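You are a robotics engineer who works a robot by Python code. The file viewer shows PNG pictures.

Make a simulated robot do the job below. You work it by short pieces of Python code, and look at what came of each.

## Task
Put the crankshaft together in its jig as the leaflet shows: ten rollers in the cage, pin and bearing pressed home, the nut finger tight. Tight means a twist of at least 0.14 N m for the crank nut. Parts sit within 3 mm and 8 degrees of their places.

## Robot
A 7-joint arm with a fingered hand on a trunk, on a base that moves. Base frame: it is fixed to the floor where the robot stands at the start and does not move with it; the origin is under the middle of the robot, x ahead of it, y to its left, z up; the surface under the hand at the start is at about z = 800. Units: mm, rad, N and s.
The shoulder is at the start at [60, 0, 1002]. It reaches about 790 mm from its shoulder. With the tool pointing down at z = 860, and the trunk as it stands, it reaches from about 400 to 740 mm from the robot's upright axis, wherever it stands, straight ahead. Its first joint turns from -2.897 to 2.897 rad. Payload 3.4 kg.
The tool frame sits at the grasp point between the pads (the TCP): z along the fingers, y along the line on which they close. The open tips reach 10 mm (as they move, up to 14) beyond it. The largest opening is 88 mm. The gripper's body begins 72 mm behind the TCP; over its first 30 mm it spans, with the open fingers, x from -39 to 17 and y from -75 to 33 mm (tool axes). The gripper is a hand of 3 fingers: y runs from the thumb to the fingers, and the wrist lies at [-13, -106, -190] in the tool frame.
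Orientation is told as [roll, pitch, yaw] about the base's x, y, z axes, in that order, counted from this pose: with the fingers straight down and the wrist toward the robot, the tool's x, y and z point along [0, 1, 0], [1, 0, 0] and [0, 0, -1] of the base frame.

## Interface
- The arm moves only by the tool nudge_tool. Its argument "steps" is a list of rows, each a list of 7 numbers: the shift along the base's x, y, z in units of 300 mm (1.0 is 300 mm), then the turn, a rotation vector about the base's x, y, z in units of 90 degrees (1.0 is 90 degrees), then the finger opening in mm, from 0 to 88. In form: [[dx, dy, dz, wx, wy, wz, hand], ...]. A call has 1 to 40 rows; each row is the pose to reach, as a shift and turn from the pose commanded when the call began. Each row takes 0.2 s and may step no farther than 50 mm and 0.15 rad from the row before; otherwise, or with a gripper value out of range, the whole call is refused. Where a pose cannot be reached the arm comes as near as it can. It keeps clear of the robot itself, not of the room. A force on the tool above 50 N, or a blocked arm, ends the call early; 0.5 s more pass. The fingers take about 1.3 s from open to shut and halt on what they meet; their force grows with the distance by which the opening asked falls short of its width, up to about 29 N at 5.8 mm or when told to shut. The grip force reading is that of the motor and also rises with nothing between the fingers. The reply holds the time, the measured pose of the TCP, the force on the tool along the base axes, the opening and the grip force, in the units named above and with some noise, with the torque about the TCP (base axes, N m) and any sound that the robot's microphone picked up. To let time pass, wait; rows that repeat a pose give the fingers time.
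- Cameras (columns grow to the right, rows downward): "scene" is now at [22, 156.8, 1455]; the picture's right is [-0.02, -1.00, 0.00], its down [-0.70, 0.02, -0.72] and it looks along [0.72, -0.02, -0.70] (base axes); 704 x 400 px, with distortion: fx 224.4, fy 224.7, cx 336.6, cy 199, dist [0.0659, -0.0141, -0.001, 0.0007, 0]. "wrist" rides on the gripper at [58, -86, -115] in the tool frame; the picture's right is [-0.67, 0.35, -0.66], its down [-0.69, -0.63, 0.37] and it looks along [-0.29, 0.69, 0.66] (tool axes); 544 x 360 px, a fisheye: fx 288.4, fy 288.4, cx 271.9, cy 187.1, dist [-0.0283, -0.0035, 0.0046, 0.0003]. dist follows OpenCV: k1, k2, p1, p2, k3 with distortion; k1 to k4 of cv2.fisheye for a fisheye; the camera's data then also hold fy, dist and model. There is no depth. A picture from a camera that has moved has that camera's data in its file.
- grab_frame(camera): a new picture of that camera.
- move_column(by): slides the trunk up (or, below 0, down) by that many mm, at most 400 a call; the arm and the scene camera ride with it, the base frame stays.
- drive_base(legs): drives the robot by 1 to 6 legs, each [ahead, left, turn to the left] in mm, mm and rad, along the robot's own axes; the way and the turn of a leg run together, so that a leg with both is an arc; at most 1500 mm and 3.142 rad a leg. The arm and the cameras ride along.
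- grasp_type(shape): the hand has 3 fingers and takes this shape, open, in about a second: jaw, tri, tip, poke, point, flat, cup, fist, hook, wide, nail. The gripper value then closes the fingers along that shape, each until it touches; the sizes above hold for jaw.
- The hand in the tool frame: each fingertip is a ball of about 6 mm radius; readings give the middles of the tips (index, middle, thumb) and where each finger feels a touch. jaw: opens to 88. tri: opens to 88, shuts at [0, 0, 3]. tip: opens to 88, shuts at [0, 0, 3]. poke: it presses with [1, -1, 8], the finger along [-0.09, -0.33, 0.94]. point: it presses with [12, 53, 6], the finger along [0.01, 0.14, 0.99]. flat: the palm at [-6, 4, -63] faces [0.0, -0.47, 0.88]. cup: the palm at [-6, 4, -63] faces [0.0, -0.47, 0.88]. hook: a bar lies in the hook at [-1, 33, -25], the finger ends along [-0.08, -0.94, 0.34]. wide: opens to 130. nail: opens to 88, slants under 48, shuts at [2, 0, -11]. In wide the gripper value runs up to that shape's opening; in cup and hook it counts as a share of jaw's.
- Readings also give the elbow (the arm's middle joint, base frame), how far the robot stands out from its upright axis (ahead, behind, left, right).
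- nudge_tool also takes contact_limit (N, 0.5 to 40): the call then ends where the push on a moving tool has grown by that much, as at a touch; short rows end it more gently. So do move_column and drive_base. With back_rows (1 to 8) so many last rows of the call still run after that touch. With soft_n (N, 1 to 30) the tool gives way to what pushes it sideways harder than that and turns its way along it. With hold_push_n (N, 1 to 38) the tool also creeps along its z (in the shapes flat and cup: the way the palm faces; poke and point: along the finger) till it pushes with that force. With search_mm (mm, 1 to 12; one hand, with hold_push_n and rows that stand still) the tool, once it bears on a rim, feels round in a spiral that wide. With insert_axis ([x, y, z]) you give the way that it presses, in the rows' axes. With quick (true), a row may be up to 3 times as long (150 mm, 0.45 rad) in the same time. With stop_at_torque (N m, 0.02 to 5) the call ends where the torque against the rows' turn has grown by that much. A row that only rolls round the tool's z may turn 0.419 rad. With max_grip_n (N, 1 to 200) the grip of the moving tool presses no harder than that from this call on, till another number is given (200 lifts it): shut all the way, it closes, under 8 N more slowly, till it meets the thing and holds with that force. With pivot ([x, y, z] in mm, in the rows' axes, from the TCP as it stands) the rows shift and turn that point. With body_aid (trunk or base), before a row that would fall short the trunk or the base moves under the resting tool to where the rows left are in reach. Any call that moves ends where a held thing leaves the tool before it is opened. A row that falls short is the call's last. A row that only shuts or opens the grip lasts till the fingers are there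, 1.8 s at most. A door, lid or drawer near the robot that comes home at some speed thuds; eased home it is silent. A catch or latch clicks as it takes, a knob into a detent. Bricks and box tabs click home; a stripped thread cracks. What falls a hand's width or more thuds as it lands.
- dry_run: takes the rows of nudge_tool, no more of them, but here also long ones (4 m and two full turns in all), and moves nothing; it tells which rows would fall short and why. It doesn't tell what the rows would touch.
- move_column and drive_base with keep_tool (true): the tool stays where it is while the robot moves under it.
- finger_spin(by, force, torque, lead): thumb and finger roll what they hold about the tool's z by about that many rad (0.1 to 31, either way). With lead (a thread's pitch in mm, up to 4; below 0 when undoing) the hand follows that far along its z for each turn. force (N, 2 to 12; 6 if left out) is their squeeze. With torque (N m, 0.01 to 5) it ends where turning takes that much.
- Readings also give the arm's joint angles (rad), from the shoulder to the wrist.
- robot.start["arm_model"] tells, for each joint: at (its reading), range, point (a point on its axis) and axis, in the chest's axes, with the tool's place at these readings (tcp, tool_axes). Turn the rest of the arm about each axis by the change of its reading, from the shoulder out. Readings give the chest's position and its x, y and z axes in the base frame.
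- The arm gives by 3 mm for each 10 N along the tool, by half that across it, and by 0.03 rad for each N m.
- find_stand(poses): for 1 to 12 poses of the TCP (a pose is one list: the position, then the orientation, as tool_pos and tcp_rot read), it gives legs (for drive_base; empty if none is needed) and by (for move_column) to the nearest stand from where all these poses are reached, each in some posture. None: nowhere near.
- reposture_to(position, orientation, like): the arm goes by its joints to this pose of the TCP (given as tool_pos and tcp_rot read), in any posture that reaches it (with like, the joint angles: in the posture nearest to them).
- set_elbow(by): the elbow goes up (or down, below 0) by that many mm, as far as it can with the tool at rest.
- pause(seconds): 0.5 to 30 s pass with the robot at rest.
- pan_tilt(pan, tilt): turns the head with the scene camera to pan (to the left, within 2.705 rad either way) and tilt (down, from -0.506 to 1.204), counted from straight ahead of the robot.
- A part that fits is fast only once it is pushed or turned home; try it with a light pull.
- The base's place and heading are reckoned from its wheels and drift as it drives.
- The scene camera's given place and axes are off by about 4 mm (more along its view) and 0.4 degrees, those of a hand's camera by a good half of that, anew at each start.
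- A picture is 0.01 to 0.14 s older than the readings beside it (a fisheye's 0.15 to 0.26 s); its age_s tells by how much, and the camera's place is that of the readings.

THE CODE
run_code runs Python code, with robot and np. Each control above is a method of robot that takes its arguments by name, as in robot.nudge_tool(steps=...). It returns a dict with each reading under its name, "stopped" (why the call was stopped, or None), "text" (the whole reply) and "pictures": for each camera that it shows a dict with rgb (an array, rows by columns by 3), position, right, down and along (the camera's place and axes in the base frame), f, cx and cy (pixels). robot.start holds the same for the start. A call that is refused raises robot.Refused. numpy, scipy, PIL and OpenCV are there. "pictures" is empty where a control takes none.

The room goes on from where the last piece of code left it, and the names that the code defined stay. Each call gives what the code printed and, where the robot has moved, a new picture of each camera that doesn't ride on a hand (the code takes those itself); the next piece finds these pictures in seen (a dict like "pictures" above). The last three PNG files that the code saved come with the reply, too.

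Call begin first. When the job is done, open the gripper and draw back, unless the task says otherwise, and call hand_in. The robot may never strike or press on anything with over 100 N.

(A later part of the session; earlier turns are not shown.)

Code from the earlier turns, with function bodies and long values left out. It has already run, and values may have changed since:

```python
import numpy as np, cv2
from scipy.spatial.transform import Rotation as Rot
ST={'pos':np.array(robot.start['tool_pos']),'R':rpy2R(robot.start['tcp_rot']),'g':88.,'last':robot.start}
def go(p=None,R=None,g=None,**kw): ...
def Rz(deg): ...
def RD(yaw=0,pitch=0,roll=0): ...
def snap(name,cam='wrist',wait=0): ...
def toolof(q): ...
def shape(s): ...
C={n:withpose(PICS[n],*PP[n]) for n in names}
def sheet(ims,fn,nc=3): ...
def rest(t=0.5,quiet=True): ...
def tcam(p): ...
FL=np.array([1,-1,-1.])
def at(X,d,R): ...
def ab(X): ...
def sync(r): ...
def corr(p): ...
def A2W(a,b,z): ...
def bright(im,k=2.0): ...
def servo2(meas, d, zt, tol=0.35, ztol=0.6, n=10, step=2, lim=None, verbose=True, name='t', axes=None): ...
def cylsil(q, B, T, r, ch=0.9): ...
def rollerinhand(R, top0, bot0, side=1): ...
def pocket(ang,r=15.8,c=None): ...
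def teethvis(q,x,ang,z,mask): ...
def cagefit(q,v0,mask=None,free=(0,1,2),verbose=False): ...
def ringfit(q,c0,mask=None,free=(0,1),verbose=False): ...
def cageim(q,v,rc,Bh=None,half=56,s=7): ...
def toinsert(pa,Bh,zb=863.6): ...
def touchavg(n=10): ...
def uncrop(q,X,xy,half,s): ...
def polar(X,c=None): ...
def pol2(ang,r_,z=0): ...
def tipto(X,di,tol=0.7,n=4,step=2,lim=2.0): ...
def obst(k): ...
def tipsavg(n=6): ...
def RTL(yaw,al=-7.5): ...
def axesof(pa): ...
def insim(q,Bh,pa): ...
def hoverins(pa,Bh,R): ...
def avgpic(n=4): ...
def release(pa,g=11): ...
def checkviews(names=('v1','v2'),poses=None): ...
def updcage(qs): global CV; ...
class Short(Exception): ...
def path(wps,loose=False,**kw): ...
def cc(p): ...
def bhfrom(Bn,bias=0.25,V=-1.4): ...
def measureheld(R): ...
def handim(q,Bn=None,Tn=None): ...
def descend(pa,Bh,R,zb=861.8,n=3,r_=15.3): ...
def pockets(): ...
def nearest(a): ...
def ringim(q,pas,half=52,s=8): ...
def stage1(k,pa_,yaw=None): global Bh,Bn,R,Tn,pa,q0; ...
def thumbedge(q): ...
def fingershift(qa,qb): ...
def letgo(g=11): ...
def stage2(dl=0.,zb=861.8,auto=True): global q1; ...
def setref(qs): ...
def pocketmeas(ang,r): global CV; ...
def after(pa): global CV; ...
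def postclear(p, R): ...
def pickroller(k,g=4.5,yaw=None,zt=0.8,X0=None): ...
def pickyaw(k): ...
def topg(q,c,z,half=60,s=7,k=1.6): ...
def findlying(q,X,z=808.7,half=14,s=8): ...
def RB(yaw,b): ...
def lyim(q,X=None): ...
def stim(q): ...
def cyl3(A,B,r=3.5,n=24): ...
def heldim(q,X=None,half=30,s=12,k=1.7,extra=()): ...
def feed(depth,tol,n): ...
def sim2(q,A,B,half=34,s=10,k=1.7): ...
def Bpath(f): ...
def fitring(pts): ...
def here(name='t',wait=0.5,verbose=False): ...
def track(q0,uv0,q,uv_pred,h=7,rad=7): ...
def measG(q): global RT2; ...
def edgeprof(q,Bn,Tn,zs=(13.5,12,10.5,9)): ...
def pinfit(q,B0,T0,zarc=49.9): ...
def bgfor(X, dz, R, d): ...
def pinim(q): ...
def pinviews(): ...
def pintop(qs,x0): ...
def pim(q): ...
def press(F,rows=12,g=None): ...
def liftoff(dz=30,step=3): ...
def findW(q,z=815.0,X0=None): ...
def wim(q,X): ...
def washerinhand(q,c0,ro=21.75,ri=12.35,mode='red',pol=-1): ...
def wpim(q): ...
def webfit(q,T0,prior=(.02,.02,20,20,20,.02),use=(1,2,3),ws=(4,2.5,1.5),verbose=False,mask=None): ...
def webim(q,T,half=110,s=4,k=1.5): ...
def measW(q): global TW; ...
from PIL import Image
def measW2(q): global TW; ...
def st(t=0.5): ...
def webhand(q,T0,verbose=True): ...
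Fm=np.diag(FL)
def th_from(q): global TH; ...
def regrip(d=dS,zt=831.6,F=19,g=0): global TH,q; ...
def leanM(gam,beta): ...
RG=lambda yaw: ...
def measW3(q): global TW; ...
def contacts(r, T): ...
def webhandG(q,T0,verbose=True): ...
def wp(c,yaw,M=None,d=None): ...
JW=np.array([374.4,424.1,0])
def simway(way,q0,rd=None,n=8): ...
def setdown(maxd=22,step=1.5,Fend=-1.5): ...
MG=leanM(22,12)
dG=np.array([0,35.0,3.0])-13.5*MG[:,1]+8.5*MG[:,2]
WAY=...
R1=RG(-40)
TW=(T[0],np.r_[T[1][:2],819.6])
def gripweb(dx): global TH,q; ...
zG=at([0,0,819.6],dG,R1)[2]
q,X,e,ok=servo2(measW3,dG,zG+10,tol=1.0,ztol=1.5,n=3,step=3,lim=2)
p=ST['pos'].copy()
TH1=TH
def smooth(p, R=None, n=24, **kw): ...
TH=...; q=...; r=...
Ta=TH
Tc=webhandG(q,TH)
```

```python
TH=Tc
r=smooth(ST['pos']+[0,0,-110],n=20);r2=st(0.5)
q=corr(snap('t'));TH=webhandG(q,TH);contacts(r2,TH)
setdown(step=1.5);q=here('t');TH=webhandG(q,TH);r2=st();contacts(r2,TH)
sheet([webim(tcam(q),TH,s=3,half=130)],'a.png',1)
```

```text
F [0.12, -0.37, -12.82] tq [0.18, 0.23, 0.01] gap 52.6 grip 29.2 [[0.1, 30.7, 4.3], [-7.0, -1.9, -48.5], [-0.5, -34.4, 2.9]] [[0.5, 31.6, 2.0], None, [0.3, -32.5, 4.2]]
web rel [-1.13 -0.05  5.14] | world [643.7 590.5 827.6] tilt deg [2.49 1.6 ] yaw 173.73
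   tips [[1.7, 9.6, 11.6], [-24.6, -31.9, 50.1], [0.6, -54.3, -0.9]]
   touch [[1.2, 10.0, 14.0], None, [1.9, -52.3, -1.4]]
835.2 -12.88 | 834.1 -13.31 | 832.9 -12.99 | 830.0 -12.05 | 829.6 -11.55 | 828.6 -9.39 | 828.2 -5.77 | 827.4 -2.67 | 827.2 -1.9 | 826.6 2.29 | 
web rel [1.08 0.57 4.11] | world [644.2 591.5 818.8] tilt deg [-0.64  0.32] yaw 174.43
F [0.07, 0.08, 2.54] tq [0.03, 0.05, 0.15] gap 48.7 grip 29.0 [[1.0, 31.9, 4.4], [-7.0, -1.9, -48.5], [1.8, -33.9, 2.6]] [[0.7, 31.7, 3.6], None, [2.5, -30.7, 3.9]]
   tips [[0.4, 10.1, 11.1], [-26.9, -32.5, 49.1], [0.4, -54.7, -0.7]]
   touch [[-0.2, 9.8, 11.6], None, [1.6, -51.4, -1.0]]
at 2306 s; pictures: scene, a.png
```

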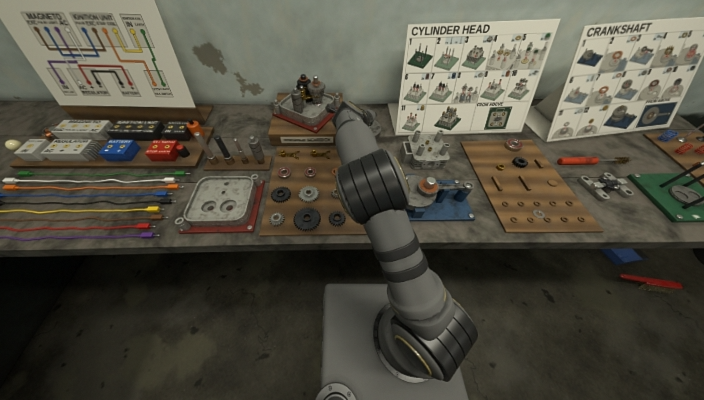

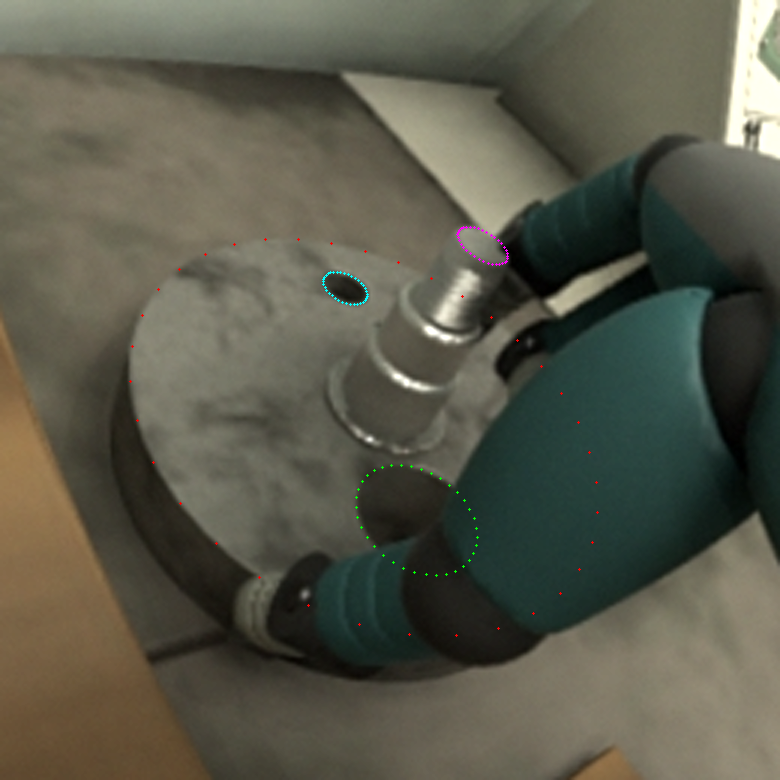

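```python
go(None,None,74,hold=2,quiet=True,loose=True);st()
go(ST['pos']+[0,0,3],step=2,quiet=True,loose=True);sync(rest())
MG=leanM(22,11.7);dG=np.array([0,35.0,3.0])-13.5*MG[:,1]+8.4*MG[:,2];R1=RG(-40)
go(None,R1,None,quiet=True,loose=True)
q=here('t');T=webfit(q,TW,use=(0,1,2,3),ws=(6,4,2.5,1.5));TW=(T[0],np.r_[T[1][:2],819.6]);print(T[1],np.degrees(np.arctan2(T[0][1,0],T[0][0,0])))
ok=gripweb(0.7);print(ok)
if ok:
    r=go(ST['pos']+2.5*(R1@MG[:,0]),step=0.5,quiet=True,loose=True);r2=st(1.0);q=here('t');TH=webhandG(q,TH);contacts(r2,TH)
sheet([webim(tcam(q),TH,s=3,half=130)],'a.png',1)
```

```text
F [0.22, 0.05, 0.04] tq [-0.02, 0.02, -0.01] gap 72.3 grip 0.0 [[-0.3, 43.2, 3.5], [-6.9, -3.5, -40.2], [0.2, -44.1, 1.5]] None
[643.54  592.272 819.593] 174.24523178854562
  err [-0.36 -0.01 -1.13];  err [-0.29  0.28  0.28]; ok
F [1.01, -1.13, -0.29] tq [0.09, 0.1, 0.01] gap 58.6 grip 7.8 [[0.1, 35.3, 2.7], [-7.0, -3.1, -48.0], [-0.6, -36.0, 2.9]] [[0.4, 32.1, 1.7], None, [0.0, -31.0, 3.3]]
web rel [0.36 0.25 0.42] | world [643.5 591.5 818.8] tilt deg [-0.61  0.24] yaw 174.26
   tips [[-0.4, 13.5, 9.2], [-26.0, -33.1, 44.8], [-1.0, -56.2, -5.7]]
   touch [[-0.5, 10.1, 9.6], None, [-0.2, -51.3, -4.8]]
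F [2.01, -0.6, 0.18] tq [0.15, 0.19, 0.13] gap 54.3 grip 28.6 [[-1.1, 34.0, 3.2], [-7.5, -1.9, -49.7], [0.3, -33.7, 2.6]] [[-1.1, 31.5, 2.5], None, [-1.1, -31.1, 2.4]]
F [1.91, 0.25, 0.24] tq [0.13, 0.17, 0.08] gap 49.4 grip 29.4 [[-1.1, 34.0, 3.2], [-7.5, -1.9, -49.7], [0.3, -33.7, 2.6]] [[-0.7, 32.8, 2.8], None, [-0.6, -31.1, 2.9]]
web rel [-0.16  0.44  0.32] | world [644.2 591.4 818.6] tilt deg [-0.6   0.34] yaw 173.83
   tips [[-0.8, 12.2, 7.9], [-26.5, -32.4, 46.3], [0.3, -54.3, -4.7]]
   touch [[-0.6, 10.9, 8.2], None, [-0.4, -51.6, -4.8]]
True
F [-0.71, -3.43, 1.64] tq [0.18, 0.2, -0.03] gap 49.4 grip 29.5 [[-2.4, 33.6, 2.7], [-7.5, -1.9, -49.7], [-1.6, -33.9, 1.4]] [[-2.9, 31.4, 2.5], None, [-2.2, -30.6, 3.4]]
web rel [-1.3   0.47  0.41] | world [644.2 591.7 818.2] tilt deg [-0.59  0.43] yaw 174.02
   tips [[-1.0, 11.8, 7.9], [-25.4, -32.4, 46.4], [-0.8, -54.6, -4.3]]
   touch [[-1.6, 9.6, 7.5], None, [-0.6, -51.0, -5.7]]
at 2323 s; pictures: scene, a.png
```

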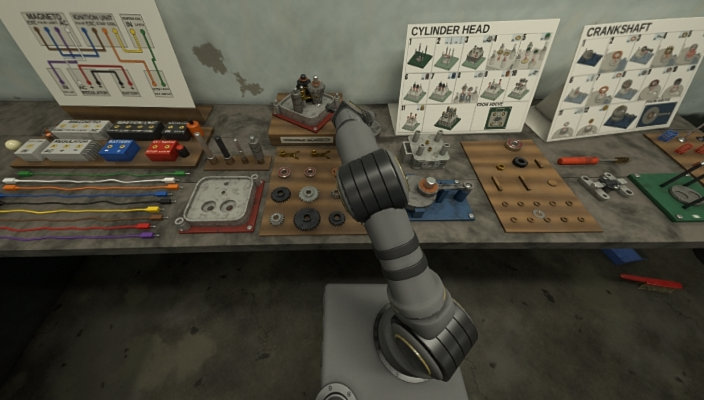

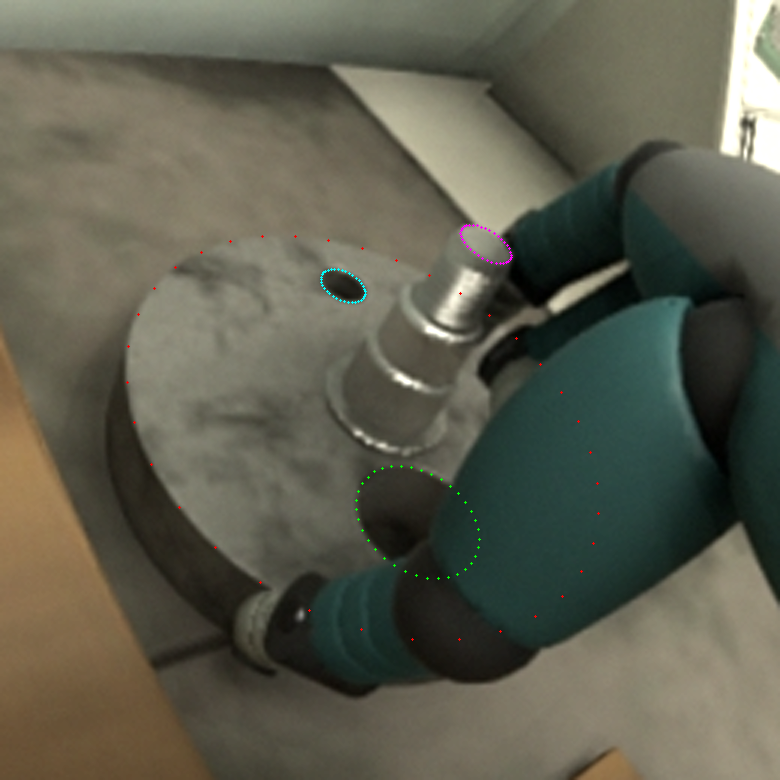

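```python
def chk(t=0.5):
    global TH,q
    r2=st(t);q=corr(snap('t'));T0=TH
    for k in range(3):TH=webhandG(q,TH,verbose=False)
    TH=webhandG(q,TH);contacts(r2,TH);return r2
r=go(ST['pos']+[0,0,12],step=0.5,quiet=True,loose=True);chk(1.0)
p=ST['pos'].copy();Rk=ST['R'].copy();z0=(MG.T@(TH[1]*FL-dG))[2]
for k in range(4):
    if r['stopped']:break
    ph=np.linspace(0,4*np.pi,37)[1:]
    if k%2==0:wps=[(p+[-6*(1-np.cos(a)),0,0],None,None) for a in ph]
    else:wps=[(p+[0,0,6*(1-np.cos(a))],None,None) for a in ph]
    r=path(wps,quiet=True,loose=True);print(k,r['clock']);chk()
    if (MG.T@(TH[1]*FL-dG))[2]-z0>2:break
sheet([webim(tcam(q),TH,s=3,half=130)],'a.png',1)
```

```text
F [-0.03, 0.27, -12.69] tq [0.18, 0.21, 0.01] gap 49.5 grip 29.0 [[-2.3, 32.6, 2.6], [-7.5, -1.9, -49.7], [-0.5, -35.3, 2.7]] [[-1.9, 30.8, 3.3], None, [-1.6, -32.8, 3.3]]
web rel [-1.64 -0.63  2.4 ] | world [645.  593.9 822.7] tilt deg [1.83 1.74] yaw 172.15
   tips [[-0.6, 11.9, 9.8], [-25.1, -31.3, 48.4], [1.1, -54.7, -3.4]]
   touch [[-0.0, 10.2, 9.0], None, [0.3, -52.1, -3.8]]
0 2336.7
F [-0.12, -0.04, -13.04] tq [0.21, 0.2, -0.01] gap 48.3 grip 28.5 [[-2.3, 32.6, 2.6], [-7.5, -1.9, -49.7], [-2.1, -35.1, 2.2]] [[-1.8, 31.3, 1.9], None, [-2.9, -32.3, 2.9]]
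web rel [-1.99 -0.56  2.51] | world [643.4 593.9 828.7] tilt deg [1.77 3.4 ] yaw 174.06
   tips [[-0.3, 11.8, 9.9], [-24.7, -31.4, 48.5], [-0.3, -54.6, -3.3]]
   touch [[-0.1, 10.4, 10.5], None, [-0.7, -51.6, -3.7]]
1 2344.5
F [0.18, 0.13, -12.82] tq [0.19, 0.23, 0.02] gap 48.3 grip 29.2 [[-2.3, 32.6, 2.6], [-7.5, -1.9, -49.7], [-2.1, -35.1, 2.2]] [[-1.8, 30.5, 2.6], None, [-1.4, -31.6, 2.8]]
web rel [-1.86 -0.62  2.65] | world [643.2 593.2 827.7] tilt deg [1.72 3.15] yaw 173.5
   tips [[-0.4, 11.9, 10.1], [-24.8, -31.4, 48.7], [-0.4, -54.5, -3.2]]
   touch [[0.0, 9.8, 9.8], None, [0.5, -51.0, -2.8]]
2 2352.5
F [-0.2, 0.06, -12.89] tq [0.17, 0.2, 0.03] gap 48.3 grip 28.6 [[-2.3, 32.6, 2.6], [-7.5, -1.9, -49.7], [-2.1, -35.1, 2.2]] [[-1.8, 31.0, 2.7], None, [-1.9, -32.1, 2.8]]
web rel [-1.93 -0.65  2.79] | world [643.2 593.6 827.3] tilt deg [1.98 3.43] yaw 173.48
   tips [[-0.4, 11.9, 10.2], [-24.8, -31.3, 48.8], [-0.3, -54.5, -3.1]]
   touch [[0.1, 10.3, 10.0], None, [0.1, -51.4, -2.9]]
3 2360.2
F [0.28, -0.28, -12.78] tq [0.14, 0.21, 0.01] gap 48.1 grip 29.3 [[-2.3, 32.6, 2.6], [-7.5, -1.9, -49.7], [-2.2, -36.3, 2.1]] [[-2.5, 30.9, 3.3], None, [-1.6, -32.2, 2.5]]
web rel [-1.84 -0.89  3.  ] | world [644.1 593.7 828.3] tilt deg [2.22 3.34] yaw 173.45
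   tips [[-0.4, 12.1, 10.4], [-24.9, -31.1, 49.0], [-0.5, -55.4, -3.1]]
   touch [[-0.4, 10.6, 9.4], None, [0.2, -51.4, -2.4]]
at 2361 s; pictures: scene, a.png
```

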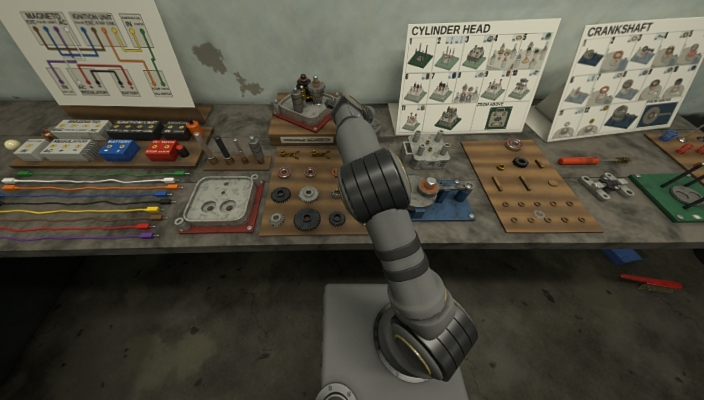

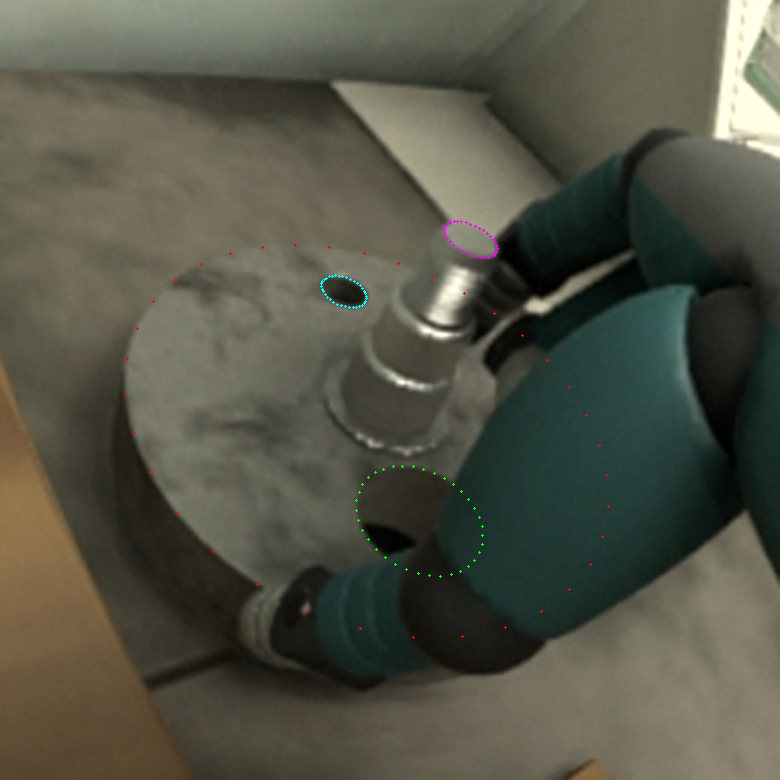

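```python
def webworld(q,T=None):
    T=TH if T is None else T;t,Rm=toolof(q);return Rm@Fm@T[0],t+Rm@(T[1]*FL)
Rw,c=webworld(q);n_=Rw[:,2]-np.array([-0.0105,0.005,0]);rv=np.cross(n_/np.linalg.norm(n_),[0,0,1.]);print(np.degrees(rv))
Rr=Rot.from_rotvec(rv).as_matrix();piv=ST['pos']+ST['R']@(TH[1]*FL)
r=smooth(piv+Rr@(ST['pos']-piv)+[0,0,1],Rr@ST['R'],n=10);chk(1.0)
r=path([(ST['pos']+[0,0,3],None,None),(ST['pos'],None,None)],step=1,quiet=True,loose=True);chk(1.0)
```

```text
[ 3.057 -2.822  0.   ]
F [-0.35, -0.12, -12.74] tq [0.18, 0.22, 0.02] gap 47.8 grip 28.8 [[-2.3, 32.6, 2.6], [-7.5, -1.9, -49.7], [-3.0, -36.7, 2.4]] [[-3.1, 31.2, 2.5], None, [-2.3, -32.8, 2.6]]
web rel [-2.54 -0.71  3.14] | world [643.3 592.9 829. ] tilt deg [0.26 1.93] yaw 173.73
   tips [[0.3, 12.0, 10.6], [-24.2, -31.3, 49.2], [-0.5, -55.9, -3.6]]
   touch [[-0.5, 10.6, 10.1], None, [0.3, -52.1, -2.7]]
F [-0.12, -0.04, -12.99] tq [0.17, 0.18, -0.02] gap 48.1 grip 28.8 [[-2.3, 32.6, 2.6], [-7.5, -1.9, -49.7], [-1.1, -35.8, 1.7]] [[-1.8, 31.0, 3.0], None, [-2.0, -32.4, 2.9]]
web rel [-2.26 -0.86  3.16] | world [642.5 592.8 829. ] tilt deg [0.18 1.36] yaw 173.01
   tips [[-0.0, 12.1, 10.6], [-24.4, -31.1, 49.2], [0.8, -55.1, -2.0]]
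   touch [[0.6, 10.6, 10.1], None, [0.4, -51.5, -2.7]]
at 2367 s; pictures: scene
```

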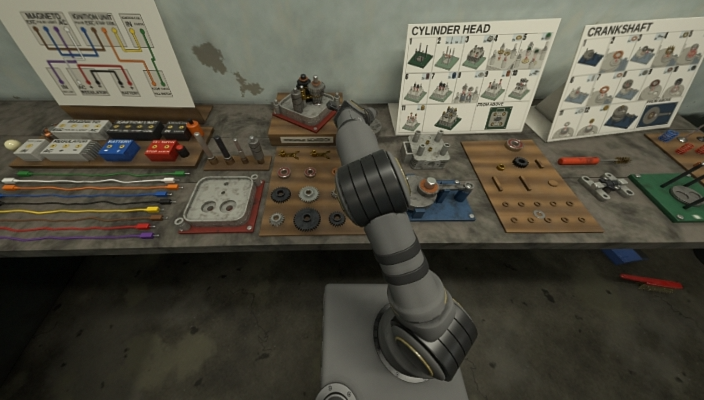

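```python
RK=ST['R'].copy();dK=TH[1]*FL
def poseK(c,yaw):
    R=Rz(yaw+40)@RK;return at(c,dK,R),R
zrel=lambda:(MG.T@(TH[1]*FL-dG))[2]
z0=zrel()
r=smooth(poseK([643,592,945],-40)[0],n=22);chk(0.5)
print('slip',zrel()-z0,r['joint angles'])
```

```text
F [-0.19, 0.27, -12.7] tq [0.21, 0.23, 0.01] gap 48.1 grip 28.9 [[-2.3, 32.6, 2.6], [-7.5, -1.9, -49.7], [-1.1, -35.8, 1.7]] [[-1.7, 31.3, 3.0], None, [-2.0, -31.8, 2.2]]
web rel [-2.24 -0.81  3.41] | world [643.7 592.7 943.9] tilt deg [0.25 1.41] yaw 172.99
   tips [[-0.0, 12.1, 10.8], [-24.5, -31.2, 49.4], [0.7, -55.2, -1.8]]
   touch [[0.7, 10.8, 10.4], None, [0.1, -51.1, -1.7]]
slip 0.24346609064218372 [-0.654, 0.524, -0.571, 1.223, -0.461, 0.761, 1.52]
at 2372 s; pictures: scene
```

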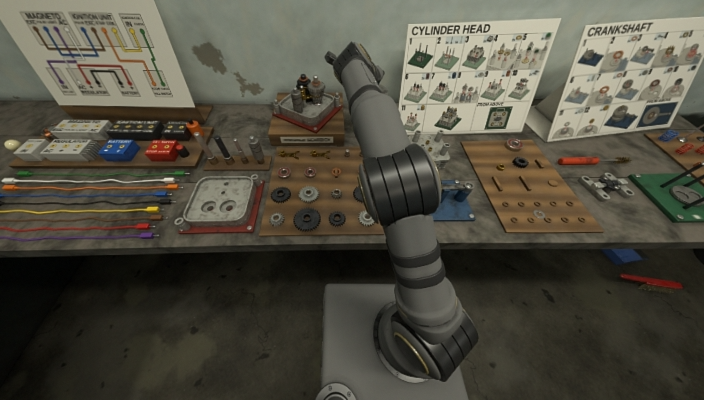

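```python
from scipy.interpolate import PchipInterpolator
dK=TH[1]*FL
KW=np.array([np.r_[c[:2],947,y] for c,y in [([643,592],-40)]+[(c,y) for c,y in WAY[1:-1]]+[(JW,70.4)]])
sK=np.r_[0,np.cumsum(np.linalg.norm(np.diff(KW*[1,1,1,3.5],axis=0),axis=1))];sK/=sK[-1];spl=PchipInterpolator(sK,KW)
def carry(s0,s1,n):
    ss=s0+(s1-s0)*(0.5-0.5*np.cos(np.pi*np.arange(1,n+1)/n));K=spl(ss);off=ST['pos']-poseK(spl(s0)[:3],spl(s0)[3])[0]
    wps=[(poseK(k[:3],k[3])[0]+off*(1-i/(n-1)),poseK(k[:3],k[3])[1],None) for i,k in enumerate(K)]
    return path(wps,quiet=True,loose=True)
r=carry(0,0.45,26);chk(0.5);print('slip',zrel()-z0,r['joint angles'],r['clock'])
if not r['stopped'] and zrel()-z0<1.2:
    r=carry(0.45,1.0,28);chk(0.5);print('slip',zrel()-z0,r['joint angles'],r['clock'])
Image.fromarray(bright(q['rgb'],1.3)).resize((1088,720),Image.LANCZOS).save('b.png');sheet([webim(tcam(q),TH,s=3,half=130)],'a.png',1)
```

```text
F [0.27, -0.26, -13.19] tq [-0.09, 0.28, -0.03] gap 48.1 grip 28.9 [[-2.3, 32.6, 2.6], [-7.5, -1.9, -49.7], [-1.1, -35.8, 1.7]] [[-2.7, 30.1, 3.2], None, [-2.8, -32.0, 3.0]]
web rel [-2.52 -0.93  5.18] | world [567.1 546.2 945.9] tilt deg [-1.89  2.21] yaw -122.21
   tips [[0.2, 12.2, 12.6], [-24.2, -31.0, 51.2], [1.0, -55.1, -0.0]]
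   touch [[0.1, 9.9, 11.4], None, [-0.1, -51.0, -1.0]]
slip 2.0144950183628665 [0.335, 0.241, 0.113, 1.538, 0.902, 0.883, -0.747] 2377.5
at 2378 s; pictures: scene, b.png, a.png
```

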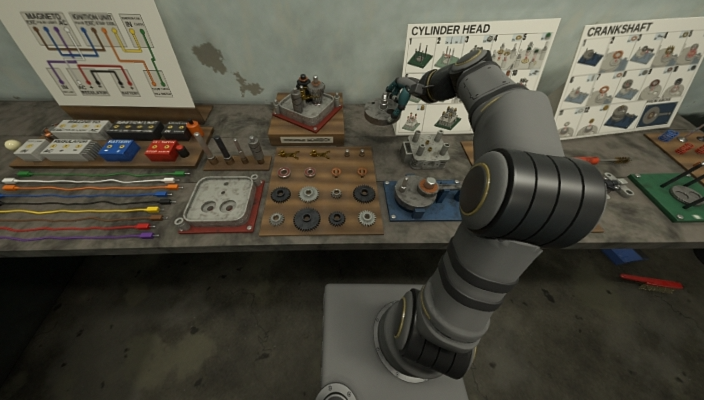

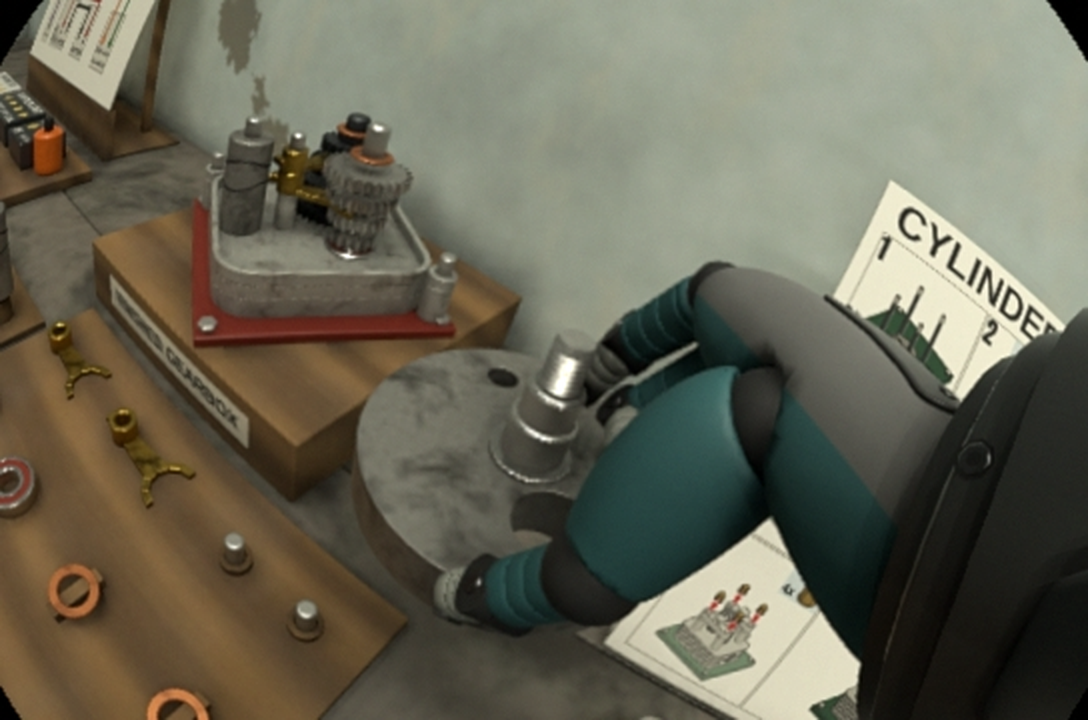

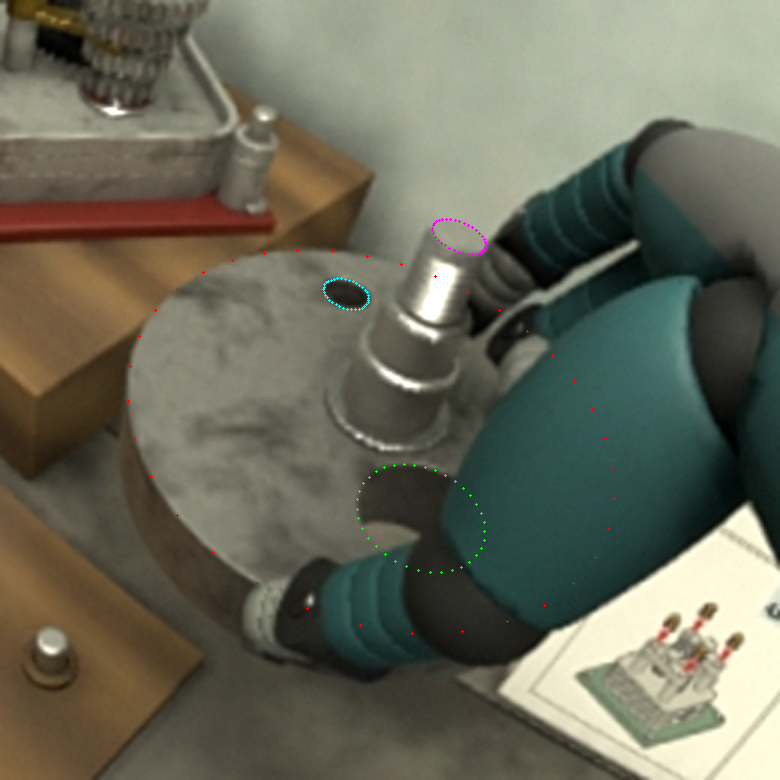

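```python
sheet([topg(C['ja'],[530,450],885,half=110,s=3,k=1.2),topg(C['w1'],[560,470],885,half=110,s=3,k=1.2)],'a.png',2)
Rn=ST['R']
for c in([650,600,819.6],[640,590,819.6]):
    p=at(c,TH[1]*FL,Rn)
    print([np.round(np.r_[(p+Rn@np.array(v))]) .tolist() for v in([-24,20,-50],[-39,33,-72],[-39,-20,-90],[-39,-75,-102],[-58,-106,-190],[-55,-80,-140])])
```

```text
[[660.0, 557.0, 866.0], [679.0, 540.0, 882.0], [632.0, 511.0, 887.0], [582.0, 483.0, 886.0], [564.0, 414.0, 949.0], [586.0, 450.0, 911.0]]
[[650.0, 547.0, 866.0], [669.0, 530.0, 882.0], [622.0, 501.0, 887.0], [572.0, 473.0, 886.0], [554.0, 404.0, 949.0], [576.0, 440.0, 911.0]]
at 2378 s; pictures: a.png
```

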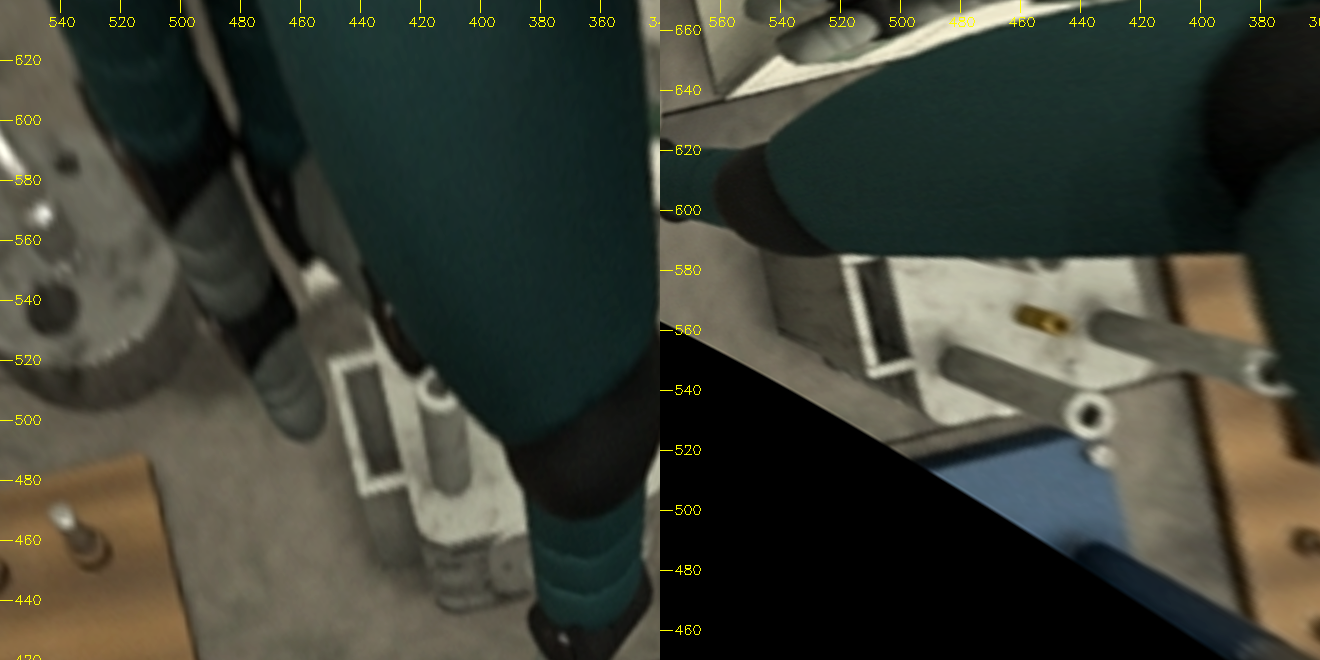

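```python
Rw,c=webworld(q);d=np.array([645,595,0])-c*[1,1,0];p0=ST['pos'].copy();n=30
u=np.arange(1,n+1)/n;sh=0.5-0.5*np.cos(np.pi*np.clip(u/0.75,0,1));sv=0.5-0.5*np.cos(np.pi*u)
r=path([(p0+d*a+[0,0,(829-c[2])*b],None,None) for a,b in zip(sh,sv)],quiet=True,loose=True);chk(0.5)
if not r['stopped']:setdown(step=1.5);chk()
sheet([webim(tcam(q),TH,s=3,half=130)],'a.png',1)
```

```text
F [0.33, 0.31, -12.29] tq [-0.12, 0.26, 0.0] gap 48.0 grip 29.1 [[-2.3, 32.6, 2.6], [-7.5, -1.9, -49.7], [-1.1, -35.8, 1.7]] [[-1.6, 29.8, 3.0], None, [-3.9, -32.2, 2.5]]
web rel [-2.81 -0.78  6.13] | world [647.4 594.7 827. ] tilt deg [-2.57  3.05] yaw -122.06
   tips [[0.5, 12.0, 13.6], [-23.9, -31.2, 52.1], [1.3, -55.2, 0.9]]
   touch [[1.3, 9.3, 12.9], None, [-1.0, -51.3, -0.1]]
836.9 -13.08 | 834.8 -12.56 | 833.7 -12.92 | 832.1 -12.44 | 830.6 -12.55 | 830.0 -11.39 | 828.4 -7.61 | 828.1 -4.39 | 828.3 -1.15 | 
F [-0.06, 1.27, -1.06] tq [-0.12, 0.35, -0.07] gap 47.8 grip 28.9 [[-2.3, 32.6, 2.6], [-7.5, -1.9, -49.7], [-1.3, -35.2, 2.6]] [[-1.9, 31.3, 2.7], None, [-1.1, -32.5, 3.1]]
web rel [-1.57 -0.71  5.11] | world [645.5 596.1 818.5] tilt deg [-0.31 -0.54] yaw -122.53
   tips [[-0.7, 12.0, 12.5], [-25.1, -31.3, 51.1], [0.2, -54.5, -0.8]]
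   touch [[-0.3, 10.7, 12.3], None, [0.6, -51.8, -0.7]]
at 2397 s; pictures: scene, a.png
```

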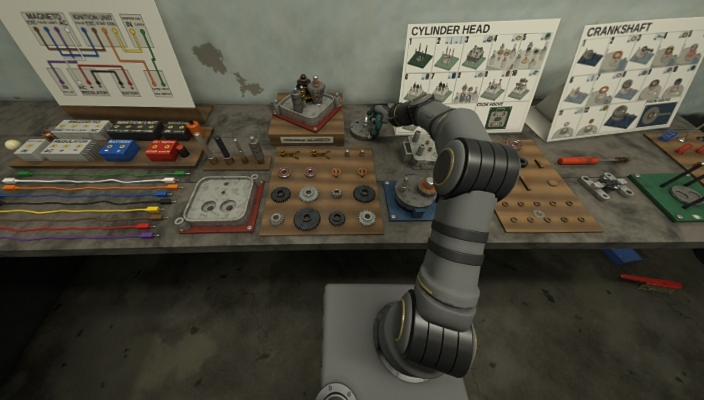

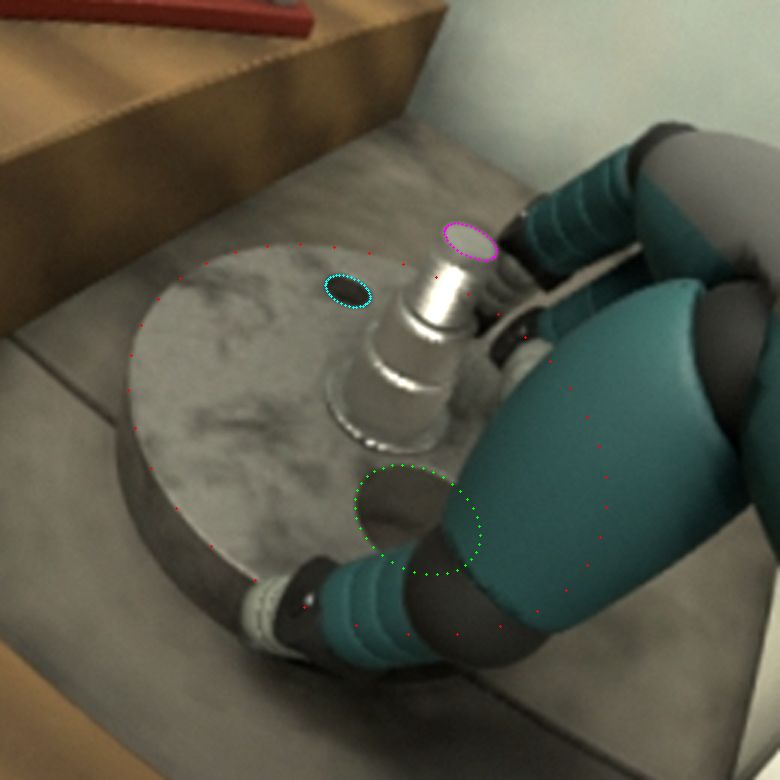

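```python
Rw,c=webworld(q);TW=(Rz(np.degrees(np.arctan2(Rw[1,0],Rw[0,0]))),np.r_[c[:2],819.6])
go(None,None,74,hold=2,quiet=True,loose=True);st()
go(ST['pos']+[0,0,4],step=2,quiet=True,loose=True);sync(rest())
MG=leanM(22,12.8);dG=np.array([0,35.0,3.0])-13.5*MG[:,1]+8.3*MG[:,2];YP=24.0;R1=RG(YP)
go(at(TW[1]+[0,0,7],dG,R1),R1,None,step=2,astep=0.02,quiet=True,loose=True)
q=here('t');T=webfit(q,TW,use=(0,1,2,3),ws=(6,4,2.5,1.5));TW=(T[0],np.r_[T[1][:2],819.6]);print(T[1],np.degrees(np.arctan2(T[0][1,0],T[0][0,0])),ST['last']['joint angles']);ims=[webim(q,TW,s=3,half=130)]
ok=gripweb(-0.4);print(ok)
if ok:
    r=go(ST['pos']+2.5*(R1@MG[:,0]),step=0.5,quiet=True,loose=True);r2=chk(1.0)
ims.append(webim(tcam(q),TH,s=3,half=130));sheet(ims,'a.png',2)
```

```text
F [0.45, 0.13, -0.06] tq [0.02, -0.02, -0.02] gap 77.2 grip 0.1 [[-0.3, 43.7, 4.1], [-7.5, -3.5, -39.5], [-0.5, -43.9, 2.2]] None
[644.427 594.739 819.595] -121.68983062653487 [0.251, 0.637, 0.197, 1.375, 0.941, 0.569, -0.916]
  err [ 0.39 -2.59 -6.63];  err [-0.66  0.26  1.16];  err [-0.49  0.21  0.21];  err [-0.54  0.23  0.22];  err [ 0.43  0.22 -0.49];  err [-0.66 -0.63 -0.04];  err [-0.42 -0.51  0.27];  err [ 0.23  0.56 -1.15];  err [ 1.4   0.75 -1.05];stopped=stopped in row 1: the force on the tool changed by as much as was asked; the commanded pose now lies on the row's line, as far along as the tool got | clock=2413.5 | tool_pos=[624.5, 587.8, 823.3] | tcp_rot=[0.39, -0.224, 0.419] | ft_force=[0.9, 0.3, -0.2] | ft_torque=[-0.02, 0.04, -0.04] | finger_gap=75.3 | grip_force=0.1 {'touch': [[3.9, 34.8, -15.6], None, None], "joints allow a turn about the tool's z of": [1.745, -1.047], 'stopped in row 1': "the force on the tool changed by as much as was asked; the commanded pose now lies on the row's line, as far along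 as the tool got"}
 stopped [ 0.713  0.4   -0.429]
F [3.65, 0.79, 0.99] tq [0.02, 0.06, -0.02] gap 66.3 grip 8.8 [[0.4, 36.5, 4.5], [-6.8, -1.7, -48.1], [-0.9, -36.5, 2.4]] [[2.0, 32.7, -2.2], None, [-0.1, -32.4, 3.6]]
web rel [-0.32  0.3   1.07] | world [645.2 595.  819.1] tilt deg [-0.38 -0.56] yaw -121.62
   tips [[1.2, 14.9, 8.5], [-25.1, -32.5, 45.0], [-0.7, -56.6, -6.3]]
   touch [[0.2, 9.7, 14.3], None, [0.4, -52.4, -6.1]]
F [2.23, 2.25, 1.58] tq [-0.04, 0.2, 0.1] gap 60.0 grip 29.6 [[-2.5, 32.7, 3.1], [-7.3, -1.4, -49.9], [0.6, -35.3, 3.4]] [[-2.2, 31.5, 0.7], None, [-0.3, -32.0, 3.7]]
F [2.04, 2.16, 1.55] tq [-0.08, 0.21, 0.06] gap 58.8 grip 29.6 [[-2.5, 32.7, 3.1], [-7.3, -1.4, -49.9], [0.1, -35.9, 2.2]] [[-2.2, 30.4, 2.0], None, [0.4, -32.0, 4.3]]
web rel [-1.78 -0.33  0.99] | world [643.7 594.1 818.5] tilt deg [-0.38 -0.6 ] yaw -122.87
   tips [[-0.5, 11.8, 7.8], [-24.8, -31.9, 46.4], [1.6, -55.5, -5.7]]
   touch [[-0.6, 9.3, 8.4], None, [2.6, -51.3, -6.6]]
True
F [3.47, 0.14, 2.27] tq [-0.05, 0.37, -0.12] gap 58.8 grip 29.0 [[-1.8, 32.9, 3.0], [-7.3, -1.4, -49.9], [-2.2, -36.3, 2.8]] [[-2.1, 30.9, 0.5], None, [-3.2, -32.5, 4.5]]
web rel [-2.2  -0.21  1.05] | world [644.6 594.7 819.2] tilt deg [-0.37 -0.6 ] yaw -122.33
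   tips [[0.5, 11.8, 8.2], [-24.4, -32.0, 46.5], [0.1, -55.7, -7.1]]
   touch [[-0.7, 9.4, 9.9], None, [-0.2, -51.5, -8.1]]
at 2422 s; pictures: scene, a.png
```

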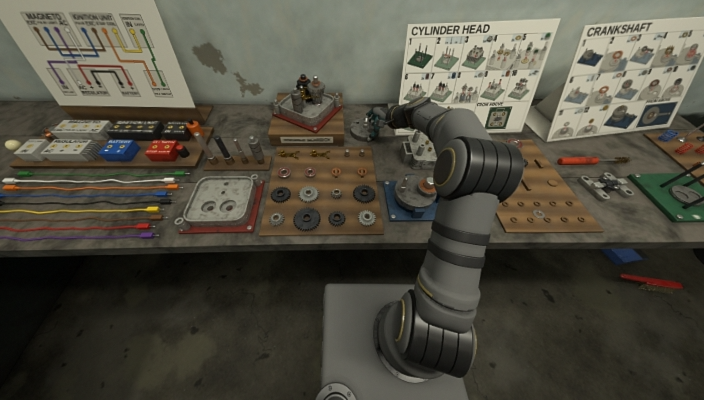

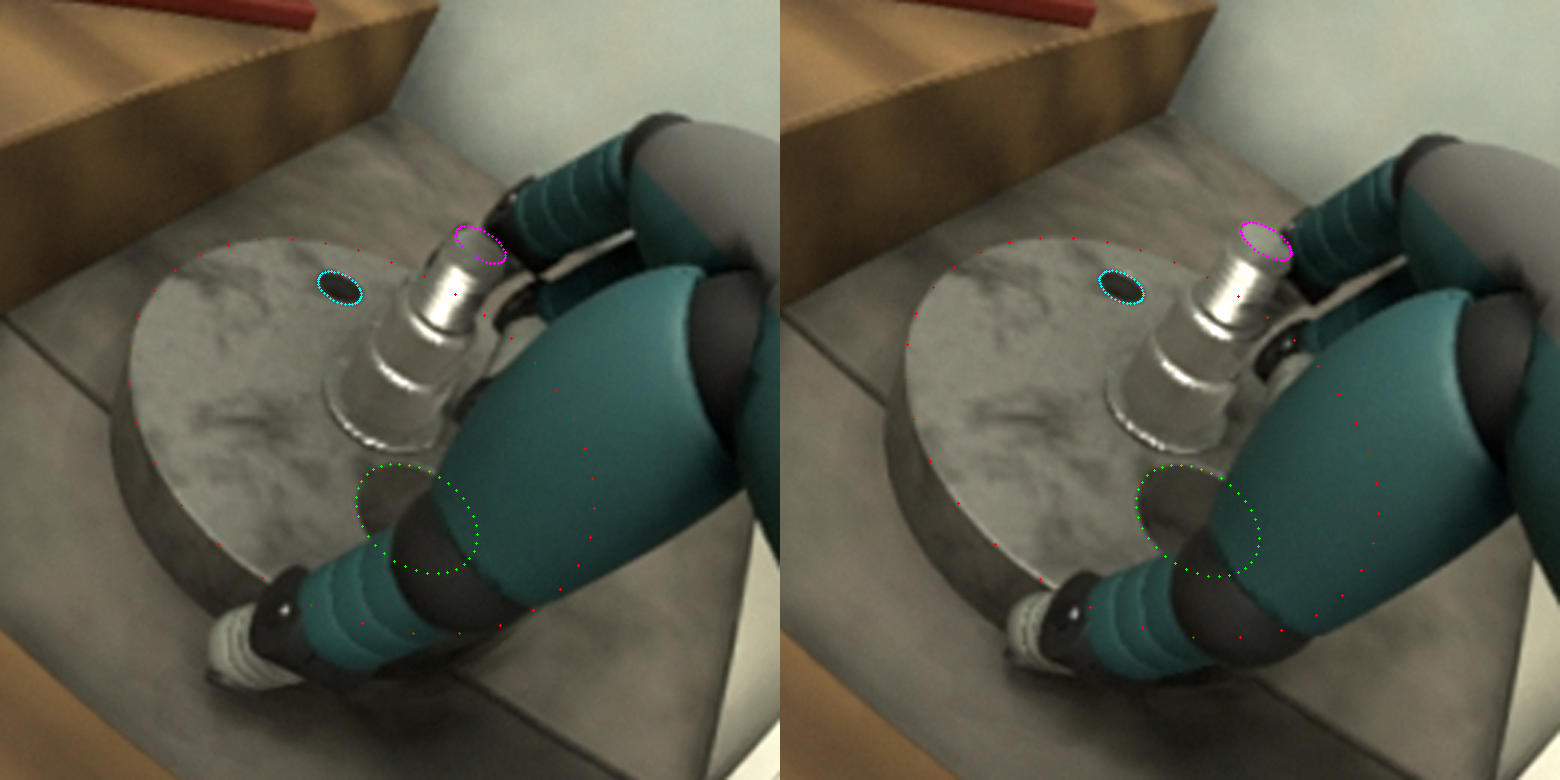

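```python
r=go(ST['pos']+[0,0,13],step=0.5,quiet=True,loose=True);chk(1.0)
p=ST['pos'].copy();Rk=ST['R'].copy();z0=zrel()
ph=np.linspace(0,2*np.pi,33)[1:]
if not r['stopped']:
    r=path([(p+[0,0,8*(1-np.cos(a))],None,None) for a in ph],quiet=True,loose=True);chk();print('slip',zrel()-z0)
if not r['stopped'] and zrel()-z0<1:
    cK=p+Rk@(TH[1]*FL)
    r=path([(cK+Rz(3*(1-np.cos(a)))@(p-cK),Rz(3*(1-np.cos(a)))@Rk,None) for a in ph],quiet=True,loose=True);chk();print('slip',zrel()-z0)
sheet([webim(tcam(q),TH,s=3,half=130)],'a.png',1)
```

```text
F [0.18, 0.01, -12.95] tq [-0.14, 0.24, 0.01] gap 58.1 grip 28.8 [[-2.6, 31.5, 2.6], [-7.3, -1.4, -49.9], [-0.8, -36.2, 3.1]] [[-1.9, 29.6, 1.9], None, [-0.4, -34.7, 3.9]]
web rel [-2.07 -1.58  4.43] | world [643.7 595.5 827.3] tilt deg [0.04 2.01] yaw -122.99
   tips [[-0.5, 11.8, 11.4], [-24.5, -30.7, 49.8], [1.4, -54.3, -3.4]]
   touch [[-0.1, 9.7, 11.8], None, [2.0, -52.7, -3.7]]
F [-0.01, 0.16, -12.5] tq [-0.12, 0.24, 0.03] gap 58.7 grip 29.1 [[-2.7, 29.5, 2.6], [-7.3, -1.4, -49.9], [-1.7, -36.9, 3.7]] [[-2.8, 30.6, 2.0], None, [-2.5, -32.7, 3.7]]
web rel [-2.45 -1.26  7.33] | world [642.6 594.4 824.9] tilt deg [-0.15  3.16] yaw -122.19
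   tips [[-0.2, 9.5, 13.8], [-24.1, -31.0, 52.7], [1.1, -55.1, -1.6]]
   touch [[-0.5, 10.5, 14.5], None, [0.4, -50.9, -0.9]]
slip 2.8920615863566637
at 2436 s; pictures: scene, a.png
```

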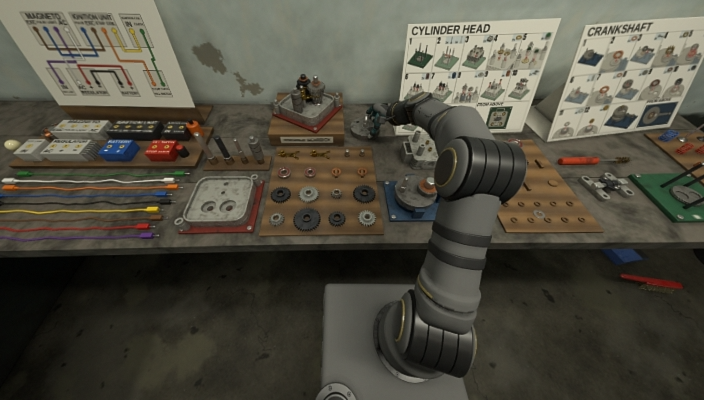

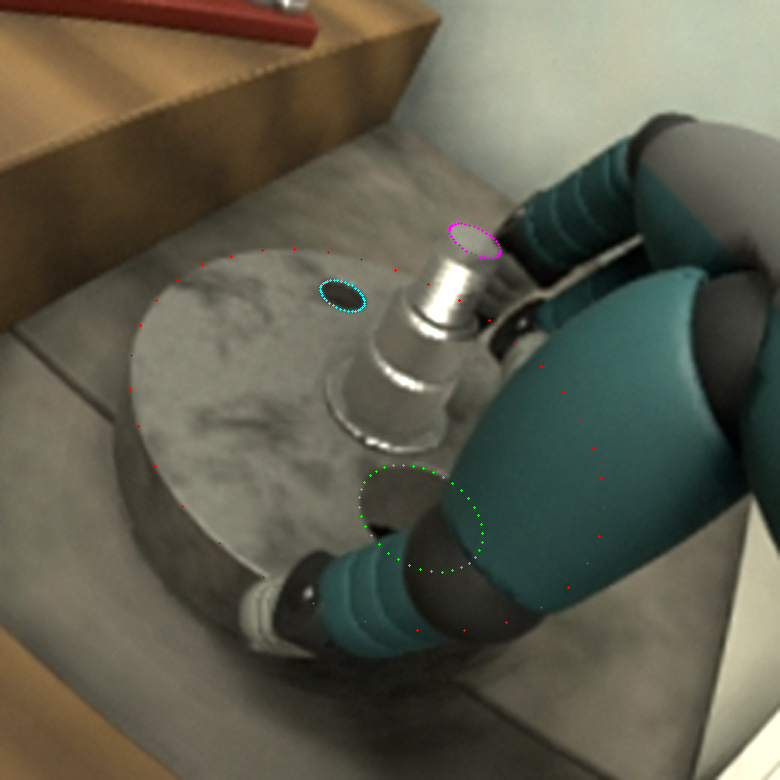

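```python
setdown(step=1.5);chk()
Rw,c=webworld(q);TW=(Rz(np.degrees(np.arctan2(Rw[1,0],Rw[0,0]))),np.r_[c[:2],819.6])
go(None,None,76,hold=2,quiet=True,loose=True);st()
go(ST['pos']+[0,0,80],step=5,quiet=True,loose=True);sync(rest())
go([640,590,925],RD(-35),step=15,astep=0.07,quiet=True);print(ST['last']['joint angles'])
shape('wide');go(None,None,120,hold=1,quiet=True)
q=here('t');T=webfit(q,TW,use=(0,1,2,3),ws=(9,6,4,2.5,1.5));TW=(T[0],np.r_[T[1][:2],819.6]);print(T[1],ab(T[1]),np.degrees(np.arctan2(T[0][1,0],T[0][0,0])))
sheet([webim(q,TW,s=3,half=130)],'a.png',1)
def wpv(c,yaw,d=(0,15.7,0)):
    R=RD(yaw);return (at(c,d,R),R,None)
simway([wpv([640,583,812],-40),wpv([640,583,935],-40),wpv(A2W(650,400,935),-55),wpv(A2W(550,365,935),-70),wpv(JW+[0,0,935],-76.6),wpv(JW+[0,0,900],-76.6)],ST['last']['joint angles'])
```

```text
834.9 -12.93 | 833.7 -12.7 | 832.2 -12.27 | 830.7 -11.6 | 829.7 -10.84 | 829.3 -7.64 | 829.5 -3.23 | 829.2 -0.43 | 
F [0.54, -0.19, -0.94] tq [-0.09, 0.15, 0.04] gap 58.9 grip 28.5 [[-1.9, 30.9, 3.0], [-7.3, -1.4, -49.9], [-1.2, -35.7, 3.0]] [[-2.7, 30.9, 4.5], None, [-2.1, -33.3, 3.6]]
web rel [-1.46 -0.33  6.79] | world [642.4 595.9 819. ] tilt deg [-0.34 -0.73] yaw -121.46
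   tips [[-0.3, 10.0, 13.5], [-25.1, -31.9, 52.2], [0.3, -55.0, -1.0]]
   touch [[-0.5, 10.4, 11.8], None, [-0.3, -52.5, -1.4]]
F [0.53, -0.15, 0.36] tq [-0.01, -0.01, -0.01] gap 75.0 grip 0.1 [[0.2, 43.8, 3.1], [-7.6, -3.9, -40.2], [0.5, -44.9, 3.1]] None
!! short 3.466888839943354 ['out of reach, approached as far as the arm can'] ['row 17 (row 17: the arm is stretched; short by 3.0 mm and 0.105 rad)'] [-0.305, 1.044, -0.642, 0.271, 0.112, 1.419, 0.853]
Traceback (most recent call last):
  File "code297", line 5, in <module>
    go([640,590,925],RD(-35),step=15,astep=0.07,quiet=True);print(ST['last']['joint angles'])
    ~~^^^^^^^^^^^^^^^^^^^^^^^^^^^^^^^^^^^^^^^^^^^^^^^^^^^^^
  File "code3", line 32, in go
    def go(p=None,R=None,g=None,**kw): return path([(p,R,g)],**kw)
                                              ~~~~^^^^^^^^^^^^^^^^
  File "code124", line 8, in path
    print('!! short',dv,sh,[r[k] for k in sh],r['joint angles']);sync(r);raise Short()
                                                                         ^^^^^^^^^^^^^
Short
at 2459 s; pictures: scene
```

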